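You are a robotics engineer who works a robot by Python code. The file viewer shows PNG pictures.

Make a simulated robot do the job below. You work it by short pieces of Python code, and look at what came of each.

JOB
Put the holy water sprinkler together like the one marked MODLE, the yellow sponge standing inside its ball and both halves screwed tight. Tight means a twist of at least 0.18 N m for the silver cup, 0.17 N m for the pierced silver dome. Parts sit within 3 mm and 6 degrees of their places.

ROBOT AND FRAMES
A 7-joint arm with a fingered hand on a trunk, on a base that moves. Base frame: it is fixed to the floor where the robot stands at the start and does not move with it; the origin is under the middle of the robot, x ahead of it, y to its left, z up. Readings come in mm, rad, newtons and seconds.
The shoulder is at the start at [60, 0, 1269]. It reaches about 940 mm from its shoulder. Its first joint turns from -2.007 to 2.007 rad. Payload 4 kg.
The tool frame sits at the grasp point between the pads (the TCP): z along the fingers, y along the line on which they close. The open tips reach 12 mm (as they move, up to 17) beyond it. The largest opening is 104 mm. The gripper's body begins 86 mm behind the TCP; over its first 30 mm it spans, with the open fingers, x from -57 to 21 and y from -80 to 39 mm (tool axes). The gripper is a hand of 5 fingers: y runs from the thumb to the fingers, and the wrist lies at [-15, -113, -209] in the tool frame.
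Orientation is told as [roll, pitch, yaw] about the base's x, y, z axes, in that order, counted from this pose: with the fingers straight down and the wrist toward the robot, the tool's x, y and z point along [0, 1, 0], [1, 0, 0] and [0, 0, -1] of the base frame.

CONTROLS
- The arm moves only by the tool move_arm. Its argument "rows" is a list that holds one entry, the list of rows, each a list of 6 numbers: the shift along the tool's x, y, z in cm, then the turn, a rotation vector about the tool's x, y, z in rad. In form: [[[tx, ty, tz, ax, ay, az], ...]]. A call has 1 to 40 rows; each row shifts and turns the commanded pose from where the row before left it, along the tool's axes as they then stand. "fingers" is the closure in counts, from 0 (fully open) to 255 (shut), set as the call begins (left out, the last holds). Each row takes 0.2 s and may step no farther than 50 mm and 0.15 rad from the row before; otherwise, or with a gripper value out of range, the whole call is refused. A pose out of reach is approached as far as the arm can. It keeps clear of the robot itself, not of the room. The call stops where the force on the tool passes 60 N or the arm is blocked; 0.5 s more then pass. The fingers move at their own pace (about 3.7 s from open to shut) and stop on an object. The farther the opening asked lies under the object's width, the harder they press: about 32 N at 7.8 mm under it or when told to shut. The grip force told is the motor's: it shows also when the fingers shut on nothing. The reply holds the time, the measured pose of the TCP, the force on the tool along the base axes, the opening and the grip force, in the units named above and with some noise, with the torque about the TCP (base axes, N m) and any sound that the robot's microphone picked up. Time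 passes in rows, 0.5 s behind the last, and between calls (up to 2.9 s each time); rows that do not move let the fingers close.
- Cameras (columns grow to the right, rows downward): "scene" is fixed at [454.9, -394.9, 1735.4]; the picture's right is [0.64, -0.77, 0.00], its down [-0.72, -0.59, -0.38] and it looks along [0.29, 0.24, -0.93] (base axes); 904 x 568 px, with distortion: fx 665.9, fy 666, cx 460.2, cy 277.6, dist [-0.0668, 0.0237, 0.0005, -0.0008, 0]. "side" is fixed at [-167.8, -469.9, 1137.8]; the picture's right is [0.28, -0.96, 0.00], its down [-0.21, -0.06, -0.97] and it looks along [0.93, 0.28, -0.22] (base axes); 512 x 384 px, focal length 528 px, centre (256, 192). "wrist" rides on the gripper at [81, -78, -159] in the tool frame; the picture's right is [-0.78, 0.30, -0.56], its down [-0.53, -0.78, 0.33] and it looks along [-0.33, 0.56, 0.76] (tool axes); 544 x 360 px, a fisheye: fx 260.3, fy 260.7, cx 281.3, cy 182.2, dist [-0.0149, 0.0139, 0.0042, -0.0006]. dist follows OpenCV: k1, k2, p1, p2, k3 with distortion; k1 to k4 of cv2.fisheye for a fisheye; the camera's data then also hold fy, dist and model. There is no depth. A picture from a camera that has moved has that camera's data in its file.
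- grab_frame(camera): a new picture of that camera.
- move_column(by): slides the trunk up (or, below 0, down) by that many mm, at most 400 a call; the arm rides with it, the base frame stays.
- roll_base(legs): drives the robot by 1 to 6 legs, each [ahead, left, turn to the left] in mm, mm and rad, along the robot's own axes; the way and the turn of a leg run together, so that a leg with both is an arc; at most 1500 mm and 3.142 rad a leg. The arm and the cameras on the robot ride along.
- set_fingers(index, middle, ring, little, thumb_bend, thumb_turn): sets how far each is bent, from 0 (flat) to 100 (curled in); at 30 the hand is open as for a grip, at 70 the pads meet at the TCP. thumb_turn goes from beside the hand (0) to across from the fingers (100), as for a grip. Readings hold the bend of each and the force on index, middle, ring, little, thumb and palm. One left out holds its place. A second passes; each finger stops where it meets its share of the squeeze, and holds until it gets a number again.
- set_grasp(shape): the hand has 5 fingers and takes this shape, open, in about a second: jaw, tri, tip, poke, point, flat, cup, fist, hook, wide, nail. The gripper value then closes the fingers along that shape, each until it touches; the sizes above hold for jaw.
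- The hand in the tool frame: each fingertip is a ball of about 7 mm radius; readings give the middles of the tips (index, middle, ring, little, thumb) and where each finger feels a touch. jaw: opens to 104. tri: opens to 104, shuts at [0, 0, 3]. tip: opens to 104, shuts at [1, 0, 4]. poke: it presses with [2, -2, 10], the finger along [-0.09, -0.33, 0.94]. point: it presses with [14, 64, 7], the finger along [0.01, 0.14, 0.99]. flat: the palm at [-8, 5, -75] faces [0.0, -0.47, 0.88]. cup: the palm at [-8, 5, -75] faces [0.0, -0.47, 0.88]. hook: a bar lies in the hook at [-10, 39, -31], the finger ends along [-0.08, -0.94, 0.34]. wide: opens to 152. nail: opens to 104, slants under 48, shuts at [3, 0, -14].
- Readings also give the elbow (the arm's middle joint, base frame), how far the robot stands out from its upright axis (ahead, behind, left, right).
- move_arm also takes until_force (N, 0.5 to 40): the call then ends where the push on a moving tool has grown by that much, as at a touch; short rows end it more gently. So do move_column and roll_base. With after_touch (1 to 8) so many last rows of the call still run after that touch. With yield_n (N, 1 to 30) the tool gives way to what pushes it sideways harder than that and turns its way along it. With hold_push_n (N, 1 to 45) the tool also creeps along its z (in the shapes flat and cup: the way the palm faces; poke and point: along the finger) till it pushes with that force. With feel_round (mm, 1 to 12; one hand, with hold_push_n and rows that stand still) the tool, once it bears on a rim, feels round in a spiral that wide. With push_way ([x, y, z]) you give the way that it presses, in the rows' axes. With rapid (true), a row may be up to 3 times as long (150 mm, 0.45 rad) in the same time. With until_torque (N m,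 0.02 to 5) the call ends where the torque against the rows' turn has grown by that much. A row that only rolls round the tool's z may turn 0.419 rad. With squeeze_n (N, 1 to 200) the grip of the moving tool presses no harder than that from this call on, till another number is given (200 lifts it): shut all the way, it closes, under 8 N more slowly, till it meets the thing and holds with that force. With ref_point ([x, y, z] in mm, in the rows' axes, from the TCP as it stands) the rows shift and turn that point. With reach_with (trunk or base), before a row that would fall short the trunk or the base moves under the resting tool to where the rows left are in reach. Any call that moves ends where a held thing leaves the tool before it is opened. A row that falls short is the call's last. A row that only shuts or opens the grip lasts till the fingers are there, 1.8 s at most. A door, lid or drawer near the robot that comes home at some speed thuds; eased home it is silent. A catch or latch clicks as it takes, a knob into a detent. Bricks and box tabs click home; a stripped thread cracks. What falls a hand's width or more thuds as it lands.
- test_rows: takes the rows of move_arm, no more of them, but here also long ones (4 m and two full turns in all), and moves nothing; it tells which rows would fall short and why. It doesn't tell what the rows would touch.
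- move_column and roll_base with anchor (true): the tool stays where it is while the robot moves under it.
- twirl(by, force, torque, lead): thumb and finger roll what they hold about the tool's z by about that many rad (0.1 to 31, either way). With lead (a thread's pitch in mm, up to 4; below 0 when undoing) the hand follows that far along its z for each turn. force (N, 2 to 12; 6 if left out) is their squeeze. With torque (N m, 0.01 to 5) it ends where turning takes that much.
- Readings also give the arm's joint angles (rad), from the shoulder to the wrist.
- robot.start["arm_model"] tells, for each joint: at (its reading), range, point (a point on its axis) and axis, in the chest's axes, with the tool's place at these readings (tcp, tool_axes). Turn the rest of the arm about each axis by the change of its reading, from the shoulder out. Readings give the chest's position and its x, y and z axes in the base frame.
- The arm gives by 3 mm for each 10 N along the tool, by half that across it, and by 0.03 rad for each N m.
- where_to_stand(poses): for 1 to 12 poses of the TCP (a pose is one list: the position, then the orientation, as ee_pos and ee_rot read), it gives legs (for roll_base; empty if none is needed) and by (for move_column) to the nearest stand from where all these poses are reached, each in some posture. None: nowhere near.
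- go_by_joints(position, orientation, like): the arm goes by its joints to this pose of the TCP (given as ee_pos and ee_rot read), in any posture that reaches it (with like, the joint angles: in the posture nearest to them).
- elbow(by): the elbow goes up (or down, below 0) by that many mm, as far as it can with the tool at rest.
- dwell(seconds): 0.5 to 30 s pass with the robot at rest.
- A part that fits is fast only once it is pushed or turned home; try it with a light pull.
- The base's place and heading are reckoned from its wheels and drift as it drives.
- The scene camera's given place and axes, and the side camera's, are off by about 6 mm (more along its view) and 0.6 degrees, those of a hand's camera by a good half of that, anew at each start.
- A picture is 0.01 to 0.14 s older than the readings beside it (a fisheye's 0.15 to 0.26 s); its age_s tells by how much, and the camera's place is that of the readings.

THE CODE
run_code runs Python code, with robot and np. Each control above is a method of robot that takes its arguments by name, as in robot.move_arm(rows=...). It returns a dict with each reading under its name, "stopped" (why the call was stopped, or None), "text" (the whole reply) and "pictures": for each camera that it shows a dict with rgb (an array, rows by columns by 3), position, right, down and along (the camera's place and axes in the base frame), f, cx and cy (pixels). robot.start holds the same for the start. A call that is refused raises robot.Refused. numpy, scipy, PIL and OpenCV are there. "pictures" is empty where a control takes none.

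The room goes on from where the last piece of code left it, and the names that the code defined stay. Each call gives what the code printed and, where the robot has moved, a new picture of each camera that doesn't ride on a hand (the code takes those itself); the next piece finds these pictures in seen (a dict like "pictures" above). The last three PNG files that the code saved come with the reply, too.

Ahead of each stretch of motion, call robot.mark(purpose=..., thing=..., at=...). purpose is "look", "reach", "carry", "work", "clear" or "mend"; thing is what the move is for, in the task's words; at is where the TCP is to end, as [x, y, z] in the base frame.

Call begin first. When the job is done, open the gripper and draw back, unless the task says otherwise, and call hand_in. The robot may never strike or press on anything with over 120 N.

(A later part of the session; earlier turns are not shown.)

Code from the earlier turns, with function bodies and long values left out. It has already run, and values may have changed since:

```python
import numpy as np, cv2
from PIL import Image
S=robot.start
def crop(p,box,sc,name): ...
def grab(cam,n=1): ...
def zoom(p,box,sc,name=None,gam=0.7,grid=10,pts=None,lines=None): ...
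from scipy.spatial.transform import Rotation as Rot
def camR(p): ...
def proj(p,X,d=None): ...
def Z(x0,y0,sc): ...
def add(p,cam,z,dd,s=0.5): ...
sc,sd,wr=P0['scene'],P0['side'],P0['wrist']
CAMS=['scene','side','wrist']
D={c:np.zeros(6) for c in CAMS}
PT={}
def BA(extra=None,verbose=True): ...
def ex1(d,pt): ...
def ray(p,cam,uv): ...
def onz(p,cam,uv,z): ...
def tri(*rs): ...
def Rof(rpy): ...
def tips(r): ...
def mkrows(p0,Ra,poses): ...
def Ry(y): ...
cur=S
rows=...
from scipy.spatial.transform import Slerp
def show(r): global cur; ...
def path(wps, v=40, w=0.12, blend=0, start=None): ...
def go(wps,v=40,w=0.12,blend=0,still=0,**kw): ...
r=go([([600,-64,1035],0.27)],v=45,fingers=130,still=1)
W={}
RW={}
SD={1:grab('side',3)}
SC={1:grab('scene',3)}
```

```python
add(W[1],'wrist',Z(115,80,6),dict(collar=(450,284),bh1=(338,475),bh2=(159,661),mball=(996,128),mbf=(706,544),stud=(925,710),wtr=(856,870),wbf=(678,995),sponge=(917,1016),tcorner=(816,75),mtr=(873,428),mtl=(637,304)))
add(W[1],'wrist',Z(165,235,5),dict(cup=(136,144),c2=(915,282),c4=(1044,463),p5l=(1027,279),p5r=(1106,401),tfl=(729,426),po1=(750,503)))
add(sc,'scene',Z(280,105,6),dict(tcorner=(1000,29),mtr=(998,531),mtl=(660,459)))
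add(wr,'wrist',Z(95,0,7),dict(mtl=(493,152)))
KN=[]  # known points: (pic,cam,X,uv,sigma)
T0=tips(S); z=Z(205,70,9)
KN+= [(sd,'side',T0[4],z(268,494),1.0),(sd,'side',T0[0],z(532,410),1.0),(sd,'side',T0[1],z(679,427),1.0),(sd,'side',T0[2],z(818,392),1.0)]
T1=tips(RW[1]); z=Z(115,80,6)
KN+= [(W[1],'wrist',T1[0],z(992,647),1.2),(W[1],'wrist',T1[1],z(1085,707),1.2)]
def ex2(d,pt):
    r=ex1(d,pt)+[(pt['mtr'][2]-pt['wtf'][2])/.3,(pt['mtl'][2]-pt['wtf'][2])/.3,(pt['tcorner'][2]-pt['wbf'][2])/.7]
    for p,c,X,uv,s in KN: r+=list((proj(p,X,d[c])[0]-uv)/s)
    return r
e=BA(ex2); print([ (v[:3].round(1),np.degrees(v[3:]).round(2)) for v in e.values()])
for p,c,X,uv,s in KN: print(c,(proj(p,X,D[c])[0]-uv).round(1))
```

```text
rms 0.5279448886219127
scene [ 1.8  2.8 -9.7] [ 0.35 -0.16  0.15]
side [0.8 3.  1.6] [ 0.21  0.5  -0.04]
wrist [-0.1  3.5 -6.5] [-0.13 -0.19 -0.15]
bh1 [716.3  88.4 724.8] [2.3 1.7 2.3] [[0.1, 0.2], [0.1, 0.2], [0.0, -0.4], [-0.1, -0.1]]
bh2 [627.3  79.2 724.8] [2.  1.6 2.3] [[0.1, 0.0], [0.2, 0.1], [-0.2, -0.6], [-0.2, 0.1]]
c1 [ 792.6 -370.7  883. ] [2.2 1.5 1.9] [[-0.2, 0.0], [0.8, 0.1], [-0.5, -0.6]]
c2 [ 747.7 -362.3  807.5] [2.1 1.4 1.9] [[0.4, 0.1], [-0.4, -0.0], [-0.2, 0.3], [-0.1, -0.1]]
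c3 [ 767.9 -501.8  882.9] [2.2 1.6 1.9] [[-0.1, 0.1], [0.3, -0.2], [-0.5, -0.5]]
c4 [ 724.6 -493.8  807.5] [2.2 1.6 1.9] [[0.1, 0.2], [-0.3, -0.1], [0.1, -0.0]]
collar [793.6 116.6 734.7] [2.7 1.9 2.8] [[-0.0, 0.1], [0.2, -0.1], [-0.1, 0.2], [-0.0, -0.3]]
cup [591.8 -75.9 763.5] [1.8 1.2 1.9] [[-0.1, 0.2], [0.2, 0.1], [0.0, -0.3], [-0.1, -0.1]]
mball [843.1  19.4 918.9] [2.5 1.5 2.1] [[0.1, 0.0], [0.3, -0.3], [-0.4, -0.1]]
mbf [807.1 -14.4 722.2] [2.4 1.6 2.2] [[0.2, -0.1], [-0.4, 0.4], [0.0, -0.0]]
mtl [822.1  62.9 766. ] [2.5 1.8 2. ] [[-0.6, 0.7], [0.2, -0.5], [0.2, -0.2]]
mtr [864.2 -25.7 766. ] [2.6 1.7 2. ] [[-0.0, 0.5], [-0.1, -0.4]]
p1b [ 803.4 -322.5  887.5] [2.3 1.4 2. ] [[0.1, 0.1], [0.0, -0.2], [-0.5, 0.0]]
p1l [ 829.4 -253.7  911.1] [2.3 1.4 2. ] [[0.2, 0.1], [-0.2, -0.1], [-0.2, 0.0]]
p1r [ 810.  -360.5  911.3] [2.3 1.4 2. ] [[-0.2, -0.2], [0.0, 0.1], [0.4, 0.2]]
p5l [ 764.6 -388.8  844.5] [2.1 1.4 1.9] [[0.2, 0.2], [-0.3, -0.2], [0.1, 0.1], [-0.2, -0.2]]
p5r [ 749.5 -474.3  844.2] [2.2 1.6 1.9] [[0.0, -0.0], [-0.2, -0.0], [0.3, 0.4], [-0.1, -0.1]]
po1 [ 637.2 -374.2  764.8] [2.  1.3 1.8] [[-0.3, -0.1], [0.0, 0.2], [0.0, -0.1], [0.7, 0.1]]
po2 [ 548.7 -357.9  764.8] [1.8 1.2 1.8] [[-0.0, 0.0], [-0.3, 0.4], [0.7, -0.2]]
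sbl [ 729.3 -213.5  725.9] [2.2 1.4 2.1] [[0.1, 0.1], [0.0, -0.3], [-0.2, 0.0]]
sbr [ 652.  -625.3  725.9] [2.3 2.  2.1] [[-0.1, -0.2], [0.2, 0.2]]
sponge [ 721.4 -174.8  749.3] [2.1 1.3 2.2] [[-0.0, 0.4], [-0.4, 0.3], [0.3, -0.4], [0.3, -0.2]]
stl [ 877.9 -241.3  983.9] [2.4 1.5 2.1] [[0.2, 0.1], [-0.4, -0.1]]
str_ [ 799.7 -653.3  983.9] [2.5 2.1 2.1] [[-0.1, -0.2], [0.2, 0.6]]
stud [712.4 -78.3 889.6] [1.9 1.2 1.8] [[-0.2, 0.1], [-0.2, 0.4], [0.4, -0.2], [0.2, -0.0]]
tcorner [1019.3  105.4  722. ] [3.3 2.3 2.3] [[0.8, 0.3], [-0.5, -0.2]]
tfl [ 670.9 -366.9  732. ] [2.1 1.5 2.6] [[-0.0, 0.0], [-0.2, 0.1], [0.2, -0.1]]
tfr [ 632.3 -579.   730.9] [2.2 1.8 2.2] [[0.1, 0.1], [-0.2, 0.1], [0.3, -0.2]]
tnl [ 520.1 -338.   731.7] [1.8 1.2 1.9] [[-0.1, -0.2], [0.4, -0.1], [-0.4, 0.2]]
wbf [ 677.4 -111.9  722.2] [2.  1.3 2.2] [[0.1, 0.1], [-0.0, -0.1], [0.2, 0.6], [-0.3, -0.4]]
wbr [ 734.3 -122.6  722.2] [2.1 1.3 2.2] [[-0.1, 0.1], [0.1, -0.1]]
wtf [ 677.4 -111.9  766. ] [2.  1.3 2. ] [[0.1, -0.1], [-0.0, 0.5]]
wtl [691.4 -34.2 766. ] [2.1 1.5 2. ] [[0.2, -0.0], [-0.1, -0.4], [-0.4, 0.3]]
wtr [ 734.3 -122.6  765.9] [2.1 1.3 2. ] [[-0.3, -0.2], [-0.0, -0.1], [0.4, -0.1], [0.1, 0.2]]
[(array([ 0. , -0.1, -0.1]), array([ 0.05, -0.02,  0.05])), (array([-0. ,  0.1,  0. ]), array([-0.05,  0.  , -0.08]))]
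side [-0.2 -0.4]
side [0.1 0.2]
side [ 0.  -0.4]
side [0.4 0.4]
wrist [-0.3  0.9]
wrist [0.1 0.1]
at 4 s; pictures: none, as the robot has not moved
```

```python
A,e1=tri(ray(sc,'scene',(182.5,165.5)),ray(W[1],'wrist',(67.5,63.5)))
B,e2=tri(ray(sc,'scene',(424.5,12)),ray(sd,'side',(151,149)))
print(A,e1,B,e2)
n=np.array([-(B-A)[1],(B-A)[0]]);n/=np.linalg.norm(n);print('gap',n,(A-PT['collar'])[:2]@n)
r=go([([790,112,1010],0.45)],v=45,fingers=145,still=1)
W[2]=grab('wrist',4); RW[2]=cur; SD[2]=grab('side',3); SC[2]=grab('scene',3)
zoom(W[2],(0,0,544,360),2.5,'a.png',grid=40,pts=proj(W[2],list(PT.values()),D['wrist']))
```

```text
[586.88610087 219.75952093 949.734123  ] [0.1, 0.1] [1015.07271579  139.46532034  948.13874762] [0.9, 0.9]
gap [0.18430896 0.98286836] 63.25976629103917
stopped : None | time : 7.0 | ee_pos : [789.5, 111.8, 1011.5] | ee_rot : [0.0, -0.004, 0.449] | force : [0.0, -0.8, -0.5] | moment : [-0.02, 0.01, 0.03] | opening : 45.1 | grip_force : 0.0 | finger forces : [0.1, 0.1, 0.0, 0.0, 0.1, 0.1] | fingertips : [[9.7, 28.8, 3.8], [-9.0, 30.2, 3.4], [-25.0, -7.3, -54.9], [-37.3, -8.0, -60.5], [-0.3, -30.4, 3.6]] | joint angles : [-0.089, 1.208, -0.031, 0.874, 0.531, 0.497, -0.759] | {"joints allow a turn about the tool's z of": [1.571, -0.698]}
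at 7 s; pictures: scene, side, a.png
```

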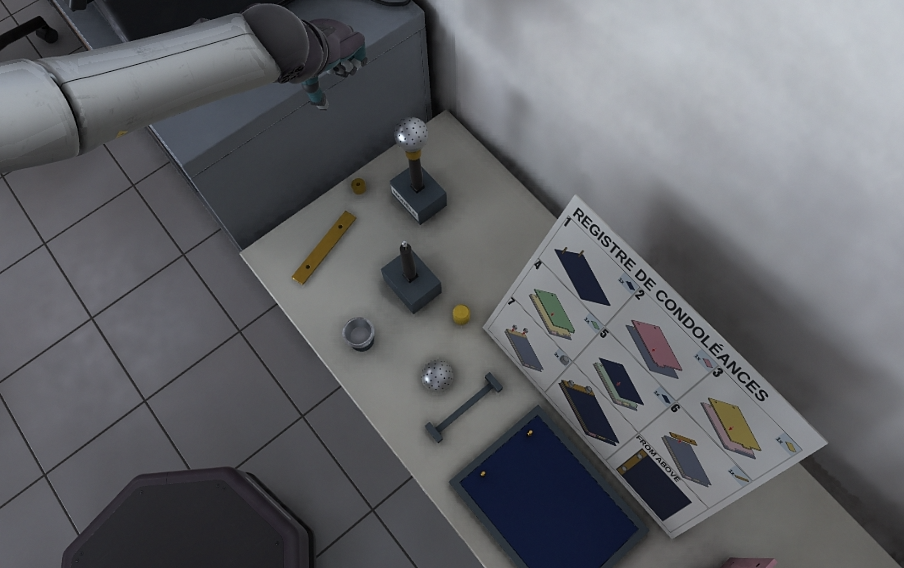

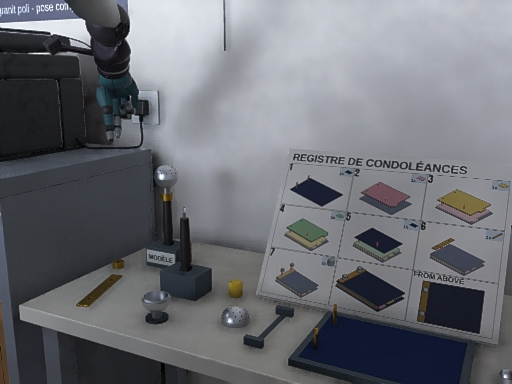

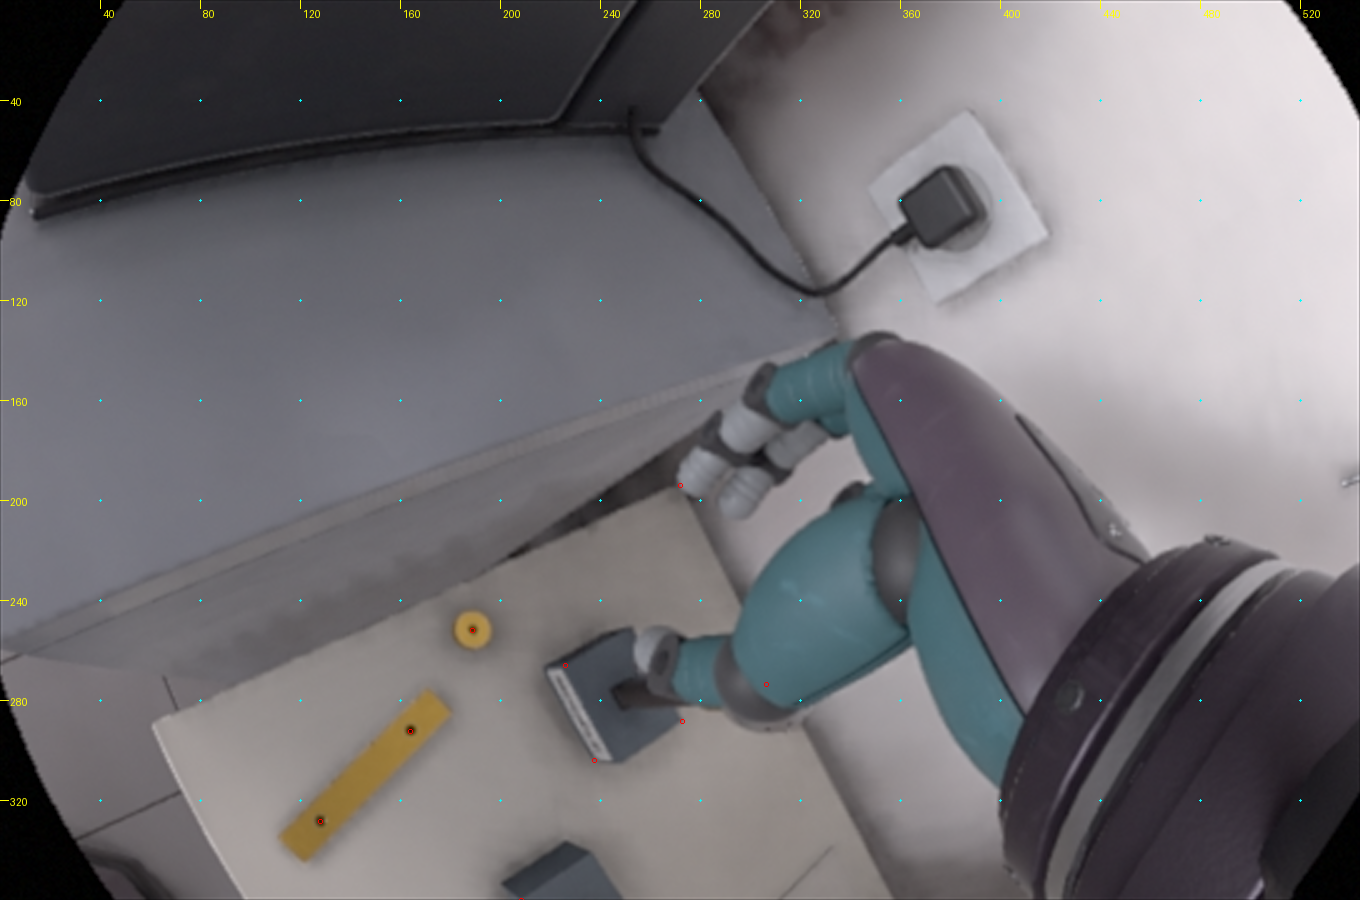

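```python
show(robot.move_column(by=-215))
W[3]=grab('wrist',4); RW[3]=cur; SD[3]=grab('side',3); SC[3]=grab('scene',3)
zoom(W[3],(0,0,544,360),2.5,'a.png',grid=40,pts=proj(W[3],list(PT.values()),D['wrist']))
zoom(W[2],(100,225,290,355),6,'b.png',grid=0)
u=proj(W[3],PT['collar'],D['wrist'])[0].astype(int);print(u)
zoom(W[3],(140,165,320,340),6,'c.png',grid=0)
```

```text
stopped : None | time : 10.3 | ee_pos : [789.7, 111.4, 796.5] | ee_rot : [-0.002, -0.004, 0.449] | force : [0.7, -0.5, -0.1] | moment : [0.01, 0.04, 0.02] | opening : 45.1 | grip_force : 0.0 | finger forces : [0.0, 0.0, 0.0, 0.0, 0.0, 0.1] | fingertips : [[9.7, 28.8, 3.8], [-9.0, 30.2, 3.4], [-25.0, -7.3, -54.9], [-37.3, -8.0, -60.5], [-0.3, -30.4, 3.6]] | joint angles : [-0.093, 1.208, -0.038, 0.873, 0.539, 0.501, -0.761] | {}

[242 230]
at 10 s; pictures: scene, side, a.png, b.png, c.png
```

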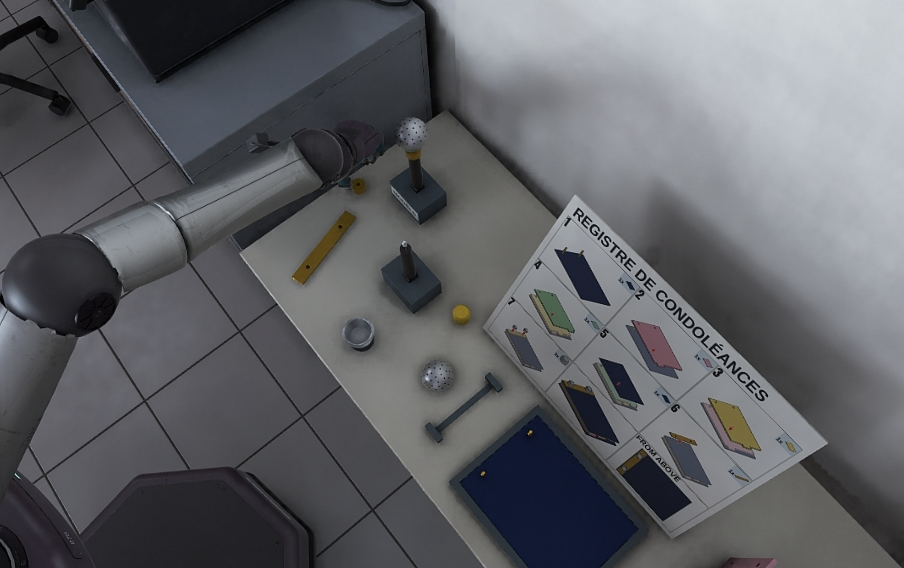

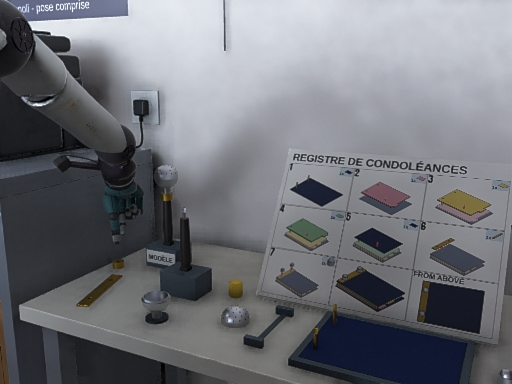

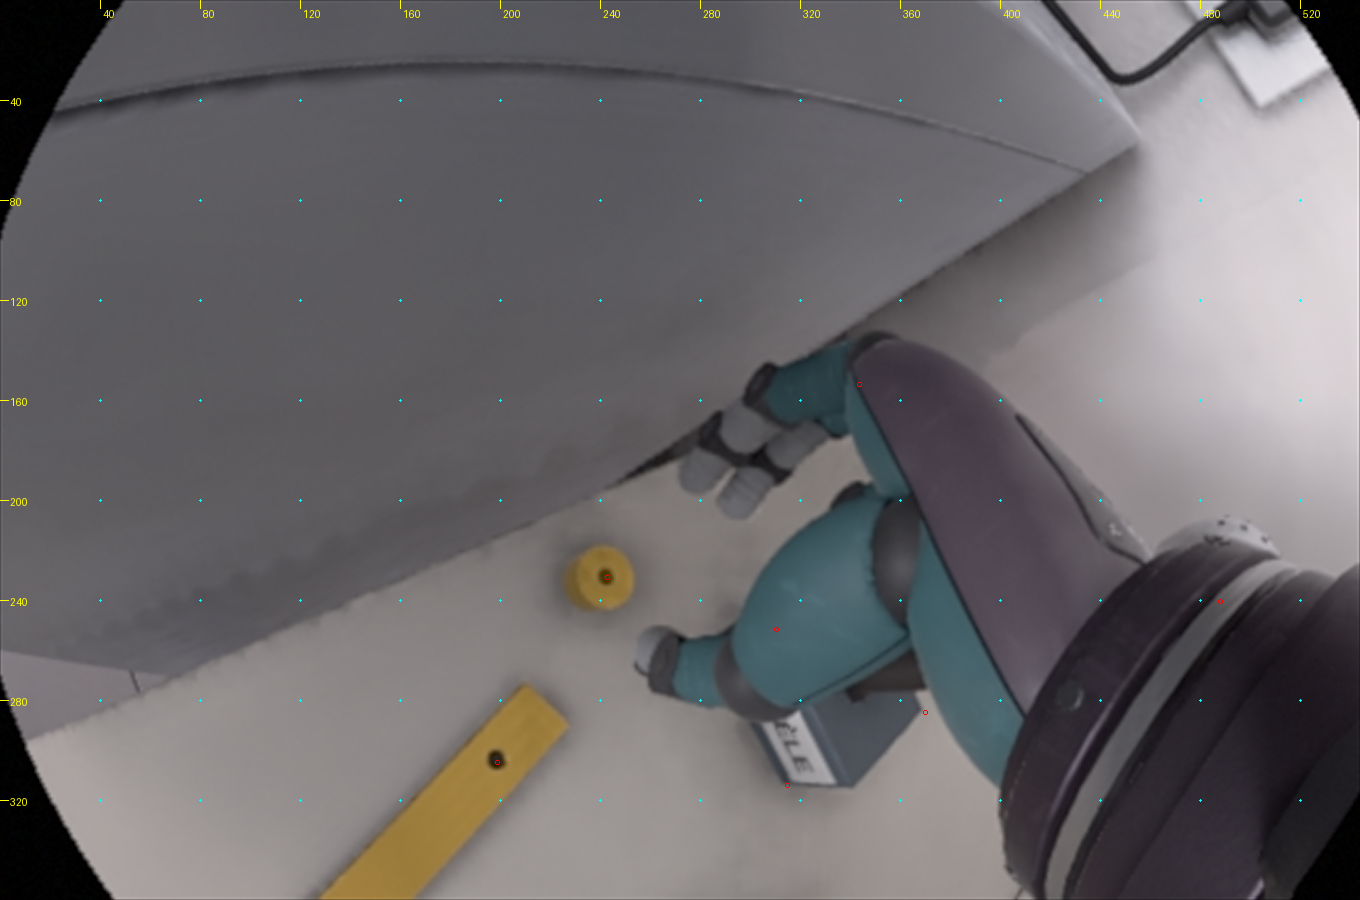

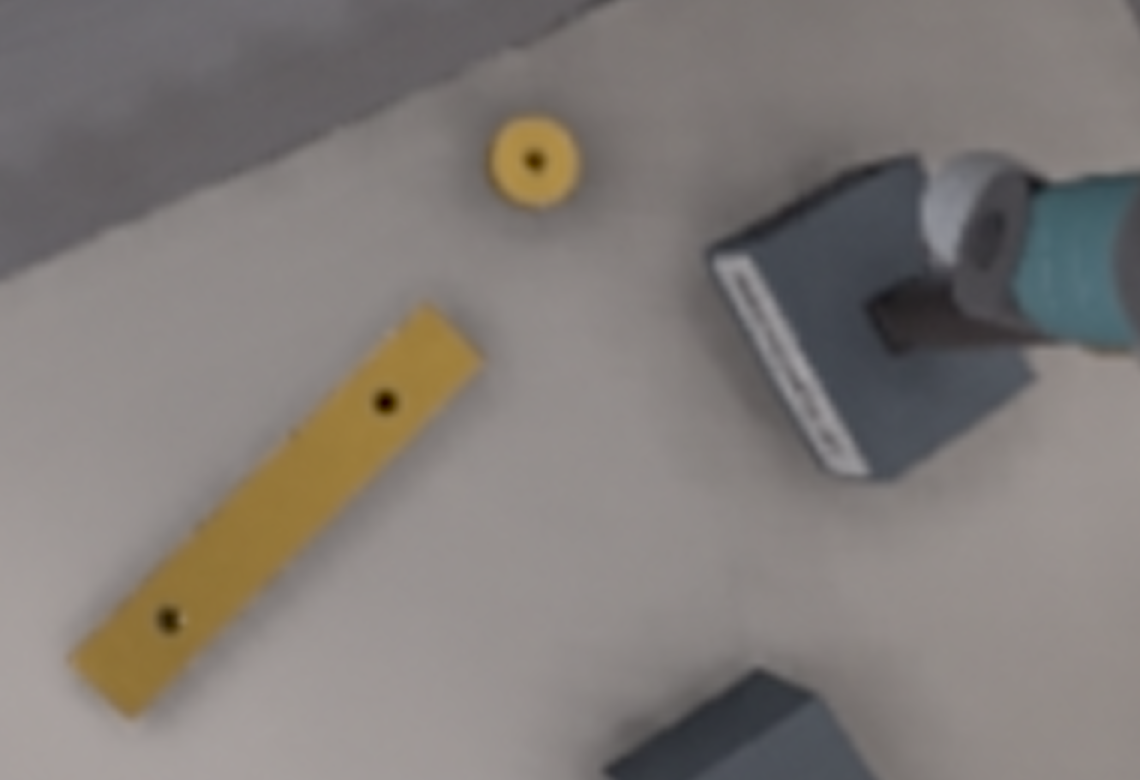

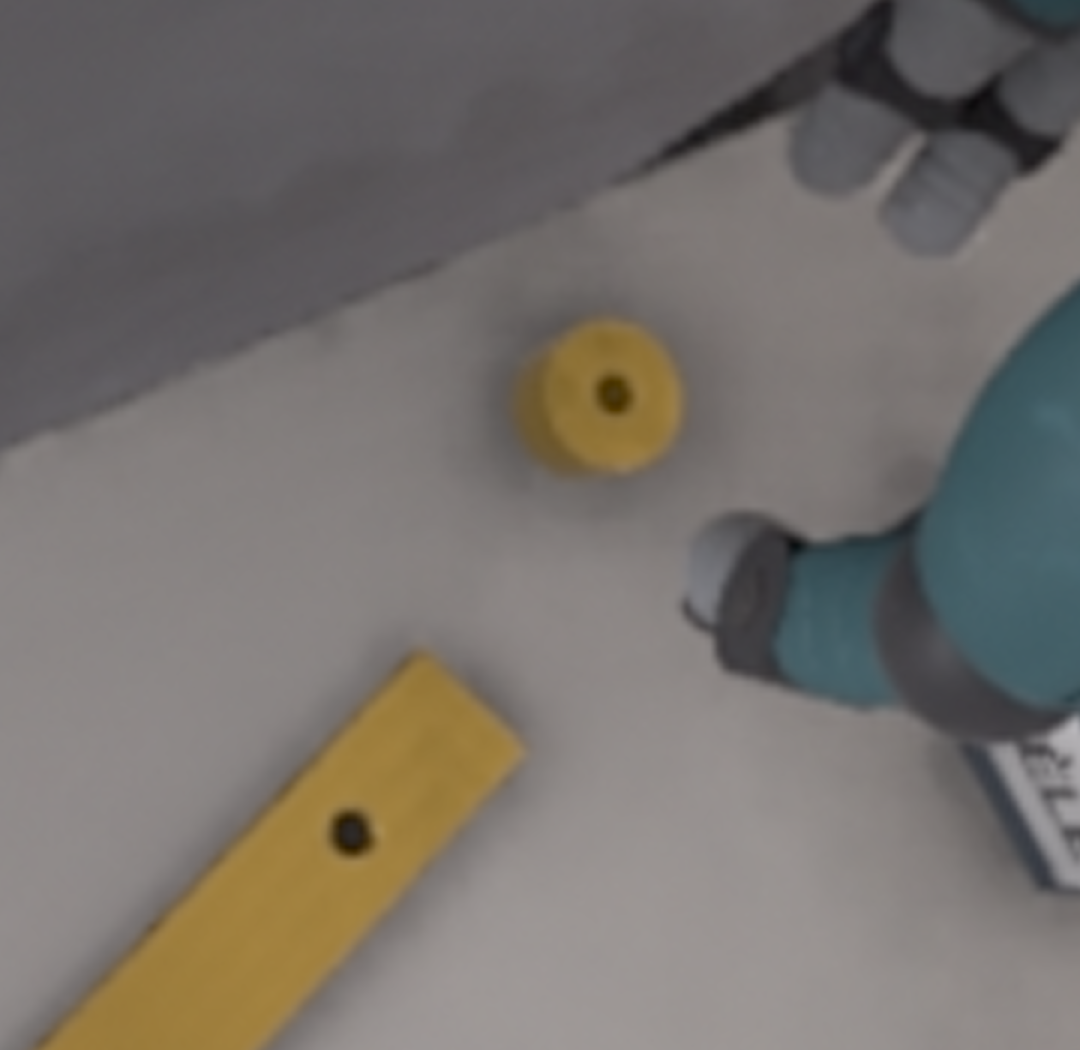

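```python
add(W[2],'wrist',Z(100,225,6),dict(collar=(535,161),bh1=(385,402),bh2=(169,620),mtl=(723,250),mtr=(1038,378)))
add(W[3],'wrist',Z(140,165,6),dict(collar=(614,395),bh1=(352,833)),0.35)
T3=tips(RW[3]); z=Z(140,165,6)
KN+= [(W[3],'wrist',T3[0],z(833,153),1.2),(W[3],'wrist',T3[1],z(928,213),1.2)]
e=BA(ex2,verbose=False); print([ (v[:3].round(1),np.degrees(v[3:]).round(2)) for v in e.values()])
for c in CAMS: print(c,D[c][:3].round(1),np.degrees(D[c][3:]).round(2))
for k in ['collar','stud','cup','sponge','wbf','bh1','mball','wtf']: print(k,PT[k].round(1))
for p,c,X,uv,s in KN: print(c,(proj(p,X,D[c])[0]-uv).round(1))
def circ(c,r,R=np.eye(3),n=48):
    a=np.linspace(0,2*np.pi,n+1); return np.array(c)+np.c_[r*np.cos(a),r*np.sin(a),0*a]@R.T
def ov(p,cam,curves,ctr,half,sc,name=None,gam=0.7,pts=None):
    u=proj(p,ctr,D[cam])[0].round().astype(int)
    return zoom(p,(u[0]-half,u[1]-half,u[0]+half,u[1]+half),sc,name,gam=gam,grid=10,lines=[proj(p,c,D[cam]) for c in curves],pts=None if pts is None else proj(p,pts,D[cam]))
def cat(ims,name):
    im=Image.new('RGB',(sum(i.width for i in ims),max(i.height for i in ims)));x=0
    for i in ims: im.paste(i,(x,0)); x+=i.width
    im.save(name)
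c=PT['collar']; zt=PT['wbf'][2]
cv=[circ(c,12.2),circ(c,3.2),circ([c[0],c[1],zt],12.2)]
cat([ov(W[3],'wrist',cv,c,24,10),ov(sd,'side',cv,c,12,20),ov(sc,'scene',cv,c,12,20)],'a.png')
m=PT['mball']; s=PT['stud']
def zline(p,cam,uv,xy):
    c,v=ray(p,cam,uv); t=(np.array(xy[:2])-c[:2])@v[:2]/(v[:2]@v[:2]); return (c+t*v)
z=Z(130,155,9)
for nm,uv in dict(top=(323,88),collar_topL=(281,340),collar_topR=(383,338),collar_botR=(383,405),ballL=(215,195),ballR=(431,195),neckL=(298,320),neckR=(364,320)).items(): print(nm,zline(sd,'side',z(*uv),m).round(1))
for nm,uv in dict(top=(489,469),hL=(451,571),hR=(528,568),sL=(477,535),sR=(502,535)).items(): print(nm,zline(sd,'side',z(*uv),s).round(1))
```

```text
[(array([ 0.1, -0.1, -0.1]), array([ 0.03, -0.02,  0.04])), (array([-0.1,  0.1,  0.1]), array([-0.03, -0.03, -0.08])), (array([ 0.1, -0. , -0. ]), array([0.  , 0.03, 0.01])), (array([ 0. ,  0. , -0.1]), array([-0.01, -0.  , -0.  ]))]
scene [  1.6   2.6 -10.4] [ 0.35 -0.16  0.08]
side [1.2 3.  0.7] [ 0.2   0.46 -0.09]
wrist [-0.1  3.2 -7.1] [-0.14 -0.19 -0.2 ]
collar [793.4 117.2 734.2]
stud [712.3 -77.9 889.4]
cup [591.5 -75.6 763. ]
sponge [ 721.4 -174.4  748.9]
wbf [ 677.3 -111.6  721.6]
bh1 [716.7  89.3 723.8]
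mball [843.1  20.1 918.6]
wtf [ 677.3 -111.6  765.5]
side [-0.2 -0.5]
side [0.1 0.2]
side [ 0.  -0.4]
side [0.4 0.4]
wrist [-0.3  1.2]
wrist [0.1 0.4]
wrist [-1.2 -0.3]
wrist [ 1.  -0.2]
top [843.2  20.  943.7]
collar_topL [837.8  30.7 883.1]
collar_topR [848.3   9.1 882.7]
collar_botR [848.1   9.5 866.2]
ballL [831.3  43.2 918.8]
ballR [853.4  -2.2 917.3]
neckL [839.7  27.  887.8]
neckR [846.5  13.  887.2]
top [712.5 -78.2 890.1]
hL [709.  -70.5 868.4]
hR [715.5 -85.  868.5]
sL [711.3 -75.6 876. ]
sR [713.4 -80.3 875.8]
at 10 s; pictures: a.png
```

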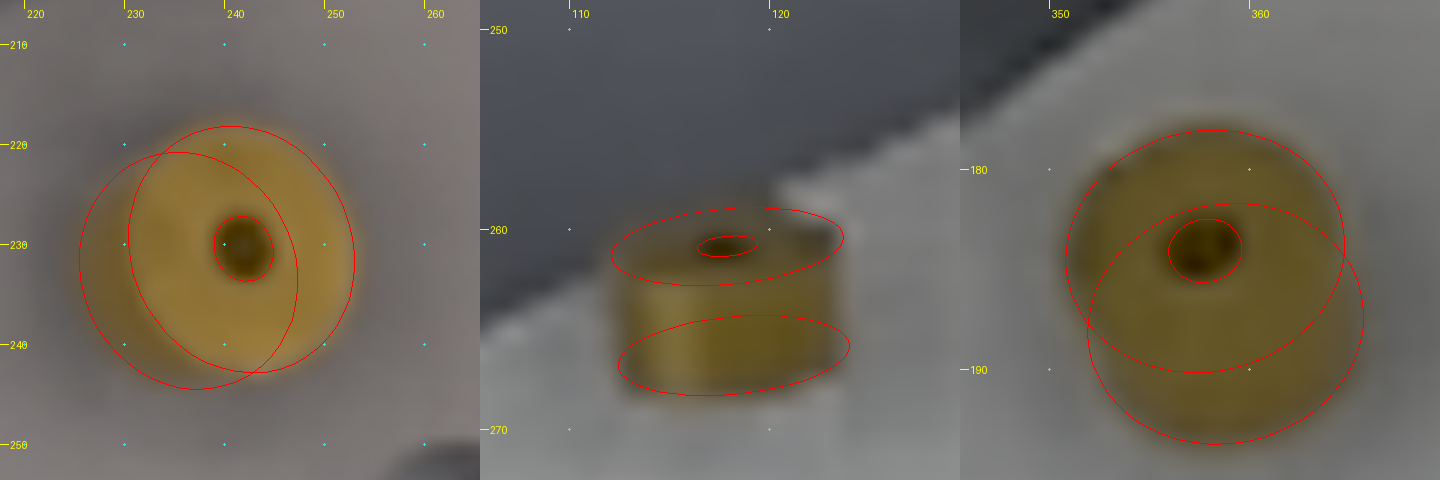

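```python
robot.mark(purpose='reach',thing='brass collar',at=[793.4,117.2,733.5])
r=go([([793.4,117.2,765],0.45),([793.4,117.2,733.5],0.45)],v=10,until_force=4,blend=1)
W[4]=grab('wrist',3); RW[4]=cur; SD[4]=grab('side',3)
cat([ov(W[4],'wrist',cv,c,55,6,pts=tips(cur)),ov(SD[4],'side',cv,c,22,14,pts=tips(cur))],'a.png')
```

```text
stopped : None | time : 13.6 | ee_pos : [792.4, 115.4, 735.2] | ee_rot : [-0.002, -0.004, 0.449] | force : [0.0, 0.4, 0.0] | moment : [-0.03, 0.04, 0.0] | opening : 45.1 | grip_force : 0.1 | finger forces : [0.1, 0.0, 0.0, 0.1, 0.0, 0.1] | fingertips : [[9.7, 28.8, 3.8], [-9.0, 30.2, 3.4], [-25.0, -7.3, -54.9], [-37.3, -8.0, -60.5], [-0.3, -30.4, 3.6]] | joint angles : [-0.086, 1.342, -0.003, 0.796, 0.539, 0.438, -0.789] | {"joints allow a turn about the tool's z of": [1.396, -0.524]}
at 14 s; pictures: scene, side, a.png
```

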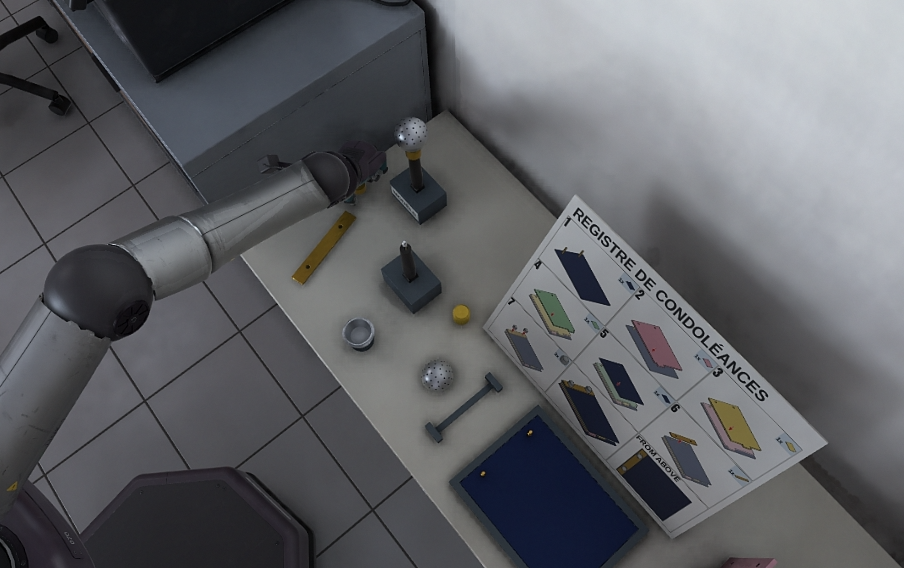

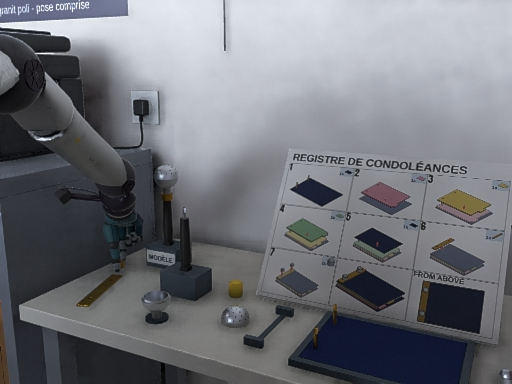

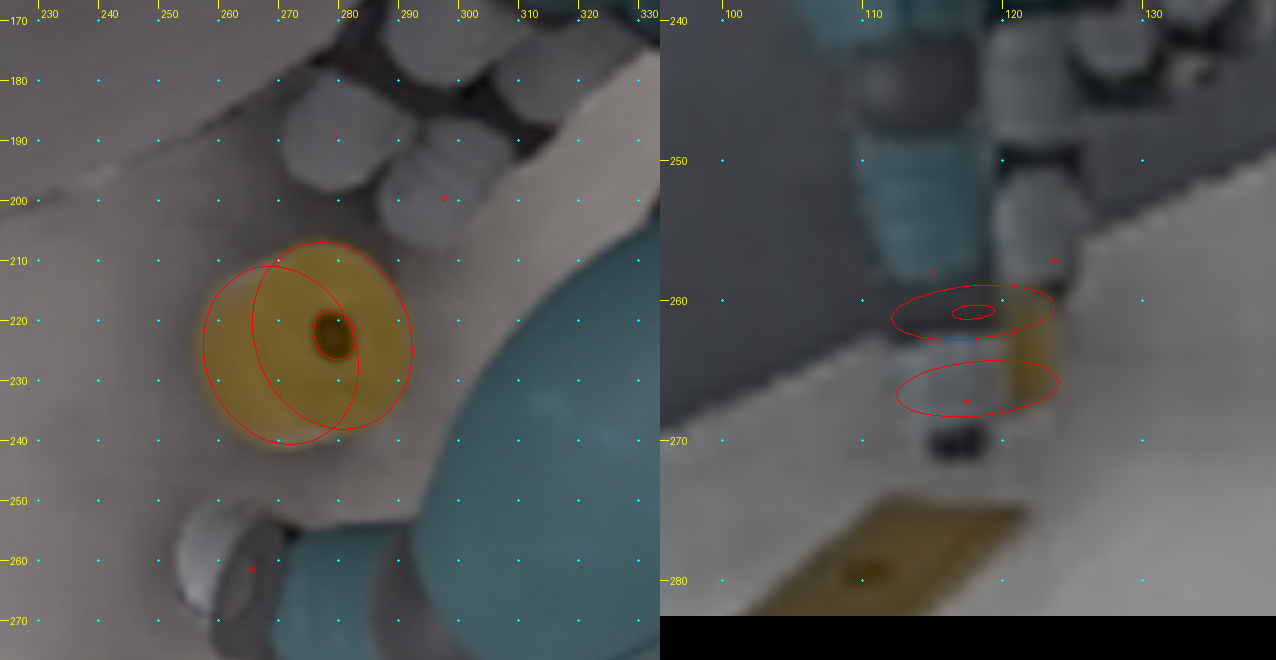

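```python
r=go([([793.0,117.0,733.2],0.45)],v=10,still=6,fingers=255,squeeze_n=16)
print(r['text'])
W[5]=grab('wrist',3); RW[5]=cur; SD[5]=grab('side',3)
cat([ov(W[5],'wrist',cv,c,55,6,pts=tips(cur)),ov(SD[5],'side',cv,c,22,14,pts=tips(cur))],'a.png')
```

```text
stopped : None | time : 15.6 | ee_pos : [794.2, 119.3, 731.0] | ee_rot : [-0.004, 0.005, 0.447] | force : [0.6, -0.2, 0.8] | moment : [0.01, -0.01, -0.01] | opening : 17.0 | grip_force : 15.6 | finger forces : [7.9, 7.9, 0.0, 0.0, 14.6, 0.0] | fingertips : [[7.7, 12.8, 3.5], [-8.9, 15.5, 3.3], [-24.9, -6.7, -60.6], [-36.6, -7.9, -65.6], [0.7, -15.3, 1.9]] | joint angles : [-0.098, 1.356, -0.023, 0.773, 0.534, 0.456, -0.766] | {'mean force': [0.09, 0.12, 0.7], 'touch': [[6.3, 9.2, 4.9], [-8.1, 11.9, 2.8], None, None, [-1.6, -10.0, 1.6]], "joints allow a turn about the tool's z of": [1.396, -0.524]}

time: 15.6
ee_pos: [794.2, 119.3, 731.0]
ee_rot: [-0.004, 0.005, 0.447]
force: [0.6, -0.2, 0.8]
mean force: [0.09, 0.12, 0.7]
moment: [0.01, -0.01, -0.01]
opening: 17.0
grip_force: 15.6
shape: tri
bend: [65.0, 64.0, 98.0, 99.0, 63.0, 100.0]
finger forces: [7.9, 7.9, 0.0, 0.0, 14.6, 0.0]
fingertips: [[7.7, 12.8, 3.5], [-8.9, 15.5, 3.3], [-24.9, -6.7, -60.6], [-36.6, -7.9, -65.6], [0.7, -15.3, 1.9]]
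touch: [[6.3, 9.2, 4.9], [-8.1, 11.9, 2.8], -, -, [-1.6, -10.0, 1.6]]
joint angles: [-0.098, 1.356, -0.023, 0.773, 0.534, 0.456, -0.766]
elbow: [400.1, 33.8, 1127.5]
joints allow a turn about the tool's z of: [1.396, -0.524]
trunk travel left (down, up): [-634.0, 356.0]
robot x, y, heading: [-0.7, -2.1, 0.001]
stands out: [851.0, 276.0, 276.0, 276.0]
chest position: [3.0, 0.3, 1052.9]
chest axes: [[1.0, 0.0, -0.0024], [0.0, 1.0, -0.0009], [0.0024, 0.0009, 1.0]]
at 16 s; pictures: scene, side, a.png
```

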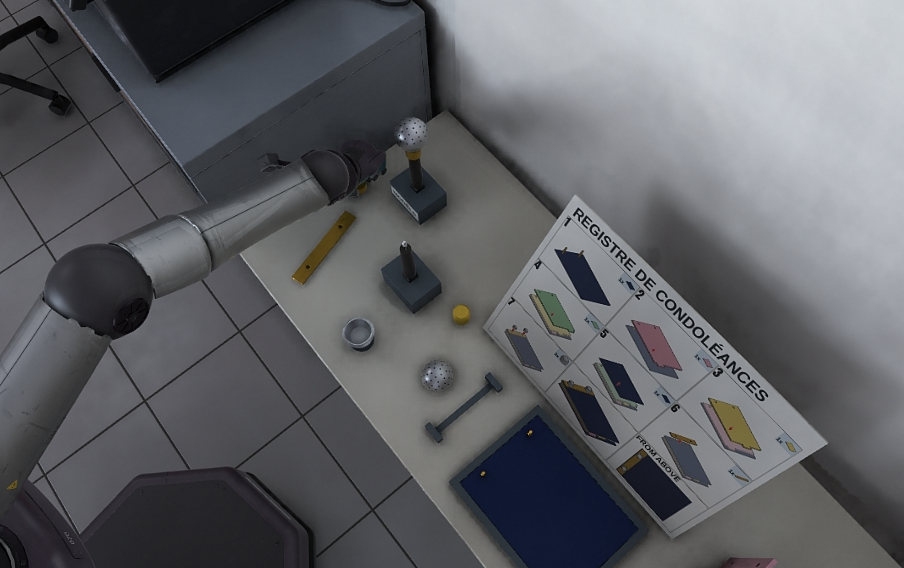

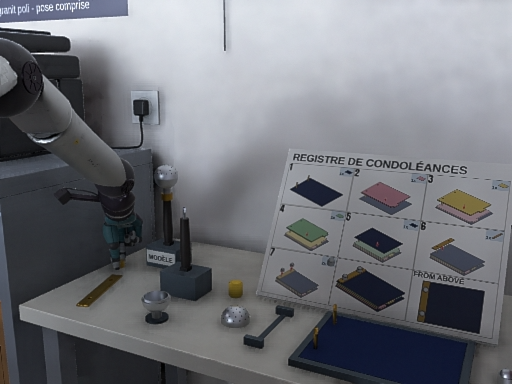

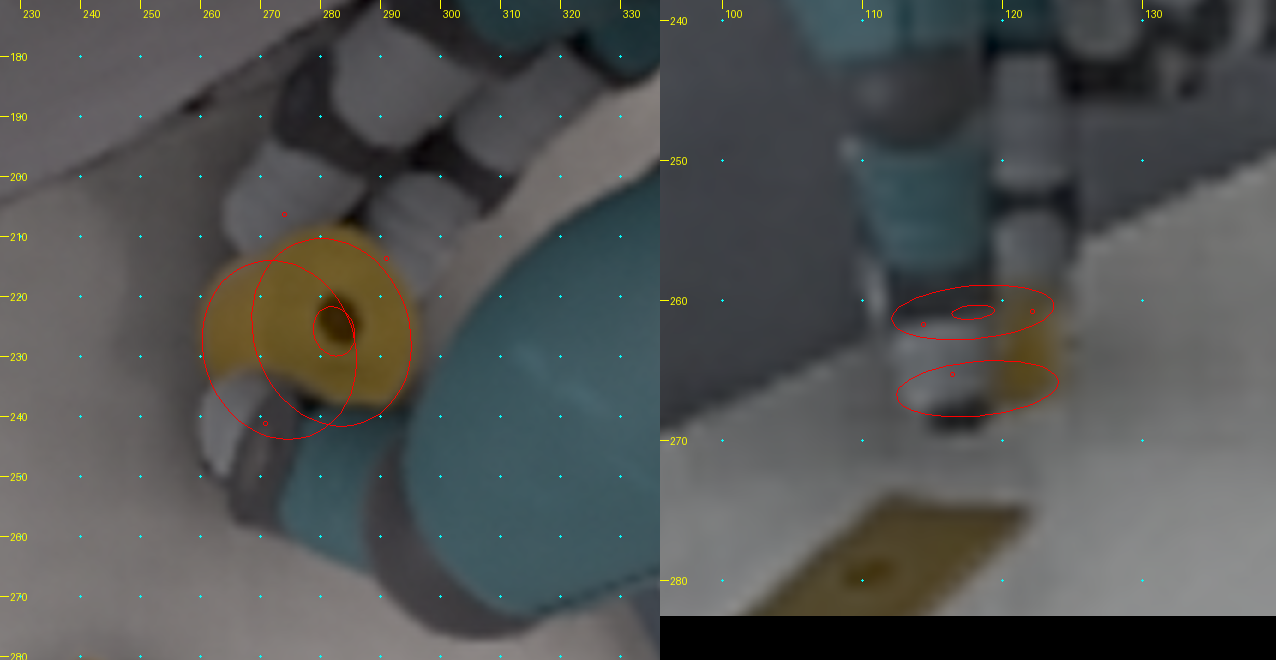

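```python
CMD=[np.array(cur['ee_pos'],float),Rof([-0.002,0.004,0.449])]
def applyrows(rows):
    p,R=CMD
    for r in rows:
        p=p+R@(np.array(r[:3])*10); R=R@Rot.from_rotvec(r[3:]).as_matrix()
    CMD[:]=[p,R]
def sync():
    CMD[:]=[np.array(cur['ee_pos'],float),Rof(cur['ee_rot'])]
def go(wps,v=40,w=0.12,blend=0,still=0,**kw):
    rows=(path(wps,v,w,blend,start=tuple(CMD)) if wps else [])+[[0]*6]*still
    r=show(robot.move_arm(rows=[rows],**kw)); applyrows(rows)
    if r['stopped'] or 'hold_push_n' in kw or 'yield_n' in kw: sync()
    print('cmd',CMD[0].round(1))
    return r
def snap(i,n=4):
    W[i]=grab('wrist',n); RW[i]=cur; SD[i]=grab('side',n); SC[i]=grab('scene',2)
robot.mark(purpose='carry',thing='brass collar',at=[712.3,-77.9,879])
r=go([([791,116,800],0.45),([735,85,915],0.3),([712.3,-77.9,927],-0.35)],v=32,blend=1.2,still=3)
snap(6)
s=PT['stud']; cvs=[circ(s,2.8),circ([s[0],s[1],868.5],8)]
cat([ov(W[6],'wrist',cvs,s+[0,0,15],45,8,pts=tips(cur)),ov(SD[6],'side',cvs,s+[0,0,15],24,15,pts=tips(cur))],'a.png')
zoom(W[6],(0,0,544,360),2.5,'b.png',grid=40,pts=proj(W[6],list(PT.values()),D['wrist']))
```

```text
stopped : None | time : 19.3 | ee_pos : [713.2, -78.7, 926.4] | ee_rot : [0.004, 0.004, -0.35] | force : [0.1, 0.6, -1.3] | moment : [-0.02, 0.02, -0.02] | opening : 15.4 | grip_force : 16.3 | finger forces : [7.3, 7.8, 0.1, 0.0, 14.1, 0.1] | fingertips : [[7.7, 12.8, 3.5], [-8.1, 15.8, 4.7], [-25.4, -4.4, -65.6], [-37.1, -5.3, -71.5], [0.2, -16.3, 2.7]] | joint angles : [-0.237, 0.817, -0.56, 1.34, 0.496, 0.466, -0.065] | {'mean force': [-0.01, 0.07, -0.44], 'touch': [[6.3, 9.6, 4.1], [-8.2, 10.4, 4.1], None, None, [-0.8, -10.3, 3.1]], "joints allow a turn about the tool's z of": [1.571, -1.745]}

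cmd [712.3 -77.9 927. ]
at 19 s; pictures: scene, side, a.png, b.png
```

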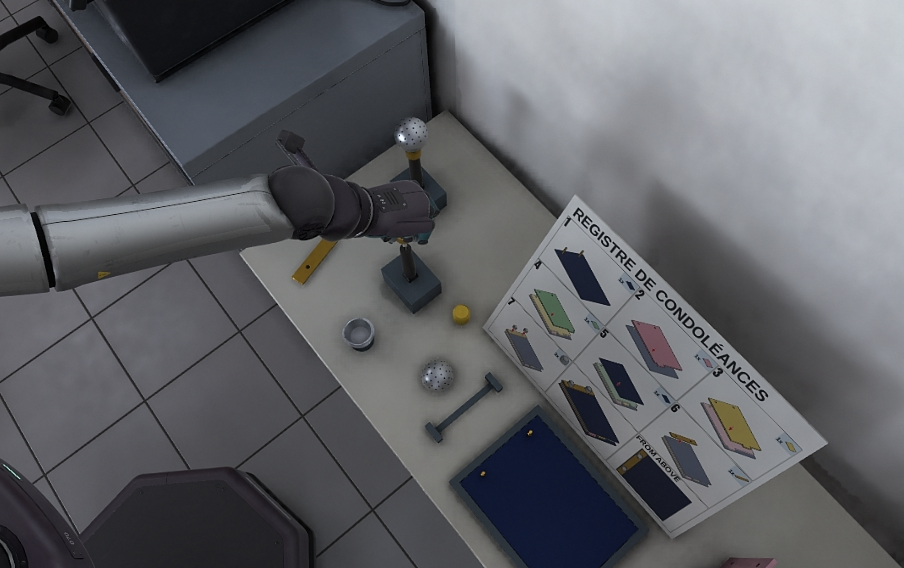

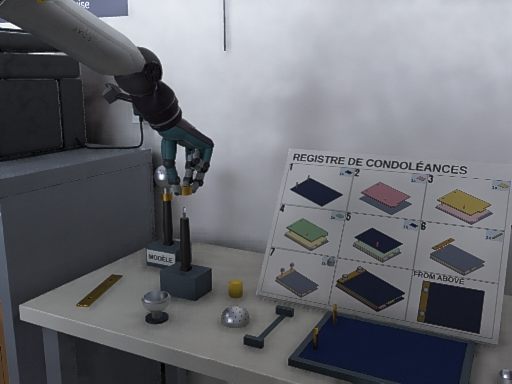

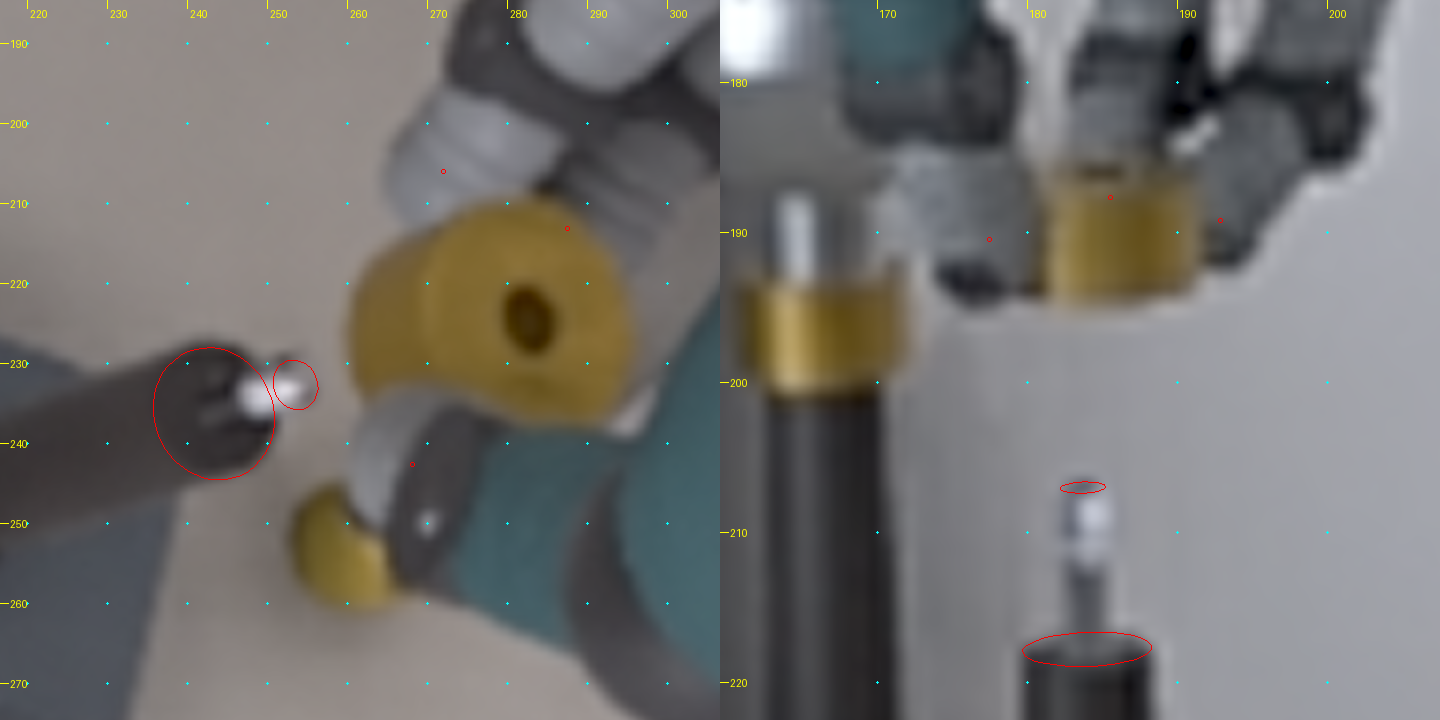

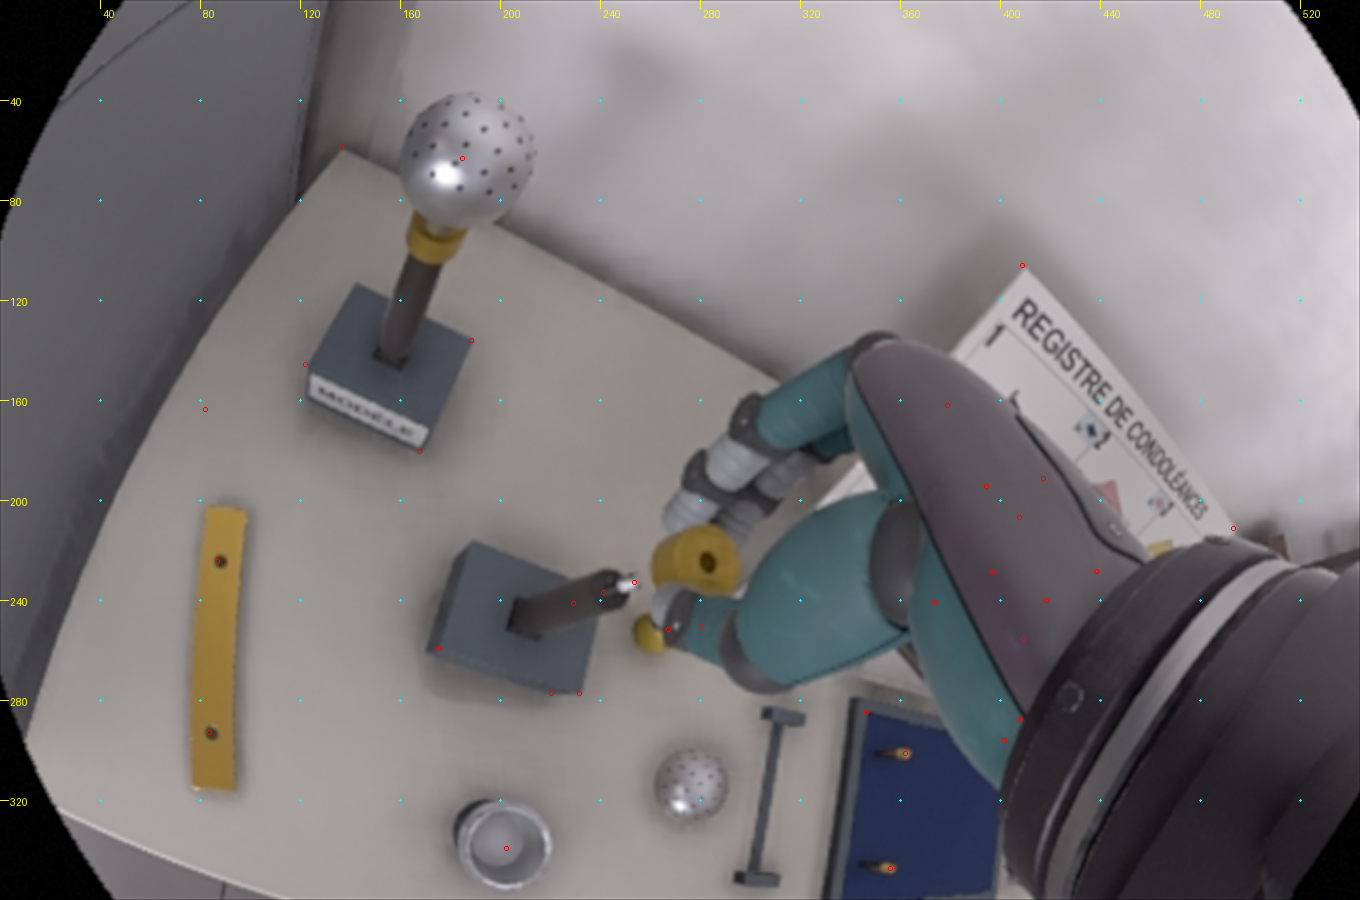

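```python
h,e=tri(ray(W[6],'wrist',(282.8,224.6)),ray(SD[6],'side',(185.4,186.0)));print('hole',h.round(1),e)
s2,e=tri(ray(W[6],'wrist',(253.0,232.4)),ray(SD[6],'side',(183.9,207)));print('stud',s2.round(1),e)
s3,e=tri(ray(W[6],'wrist',(243.8,235.8)),ray(SD[6],'side',(184.0,217.8)));print('handle top',s3.round(1),e)
R6=Rof(cur['ee_rot']); print('in hand',R6.T@(h-cur['ee_pos']))
cv=[circ(h,12.2),circ(h,3.2),circ(h-[0,0,14],12.2),circ(s2,2.8),circ(s3,8)]
cat([ov(W[6],'wrist',cv,s+[0,0,25],36,10),ov(SD[6],'side',cv,s+[0,0,15],24,15)],'a.png')
m=PT['mball']
cat([ov(sc,'scene',[],m,30,6,pts=[m]),ov(SC[3],'scene',[],m,30,6,pts=[m]),ov(SC[6],'scene',[],m,30,6,pts=[m]),ov(W[6],'wrist',[],m,36,5,pts=[m])],'b.png')
def shift(a,b,u,h):
    g=lambda p:np.ascontiguousarray(p['f32'].mean(2)[u[1]-h:u[1]+h,u[0]-h:u[0]+h])
    M=np.eye(2,3,dtype=np.float32)
    cc,M=cv2.findTransformECC(g(a),g(b),M,cv2.MOTION_TRANSLATION,(3,100,1e-6),None,3); return M[:,2].round(2),round(cc,3)
print(shift(sc,SC[6],(411,134),22),shift(sc,SC[3],(411,134),22))
```

```text
hole [712.4 -82.2 929.6] [0.2, 0.2]
stud [712.7 -77.8 889.1] [0.3, 0.3]
handle top [712.7 -78.  868.6] [0.3, 0.3]
in hand [-3.53344224  0.45307728 -3.25273846]
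(array([-0.05, -0.  ], dtype=float32), 0.998) (array([ 0.72, -0.56], dtype=float32), 0.816)
at 19 s; pictures: a.png, b.png
```

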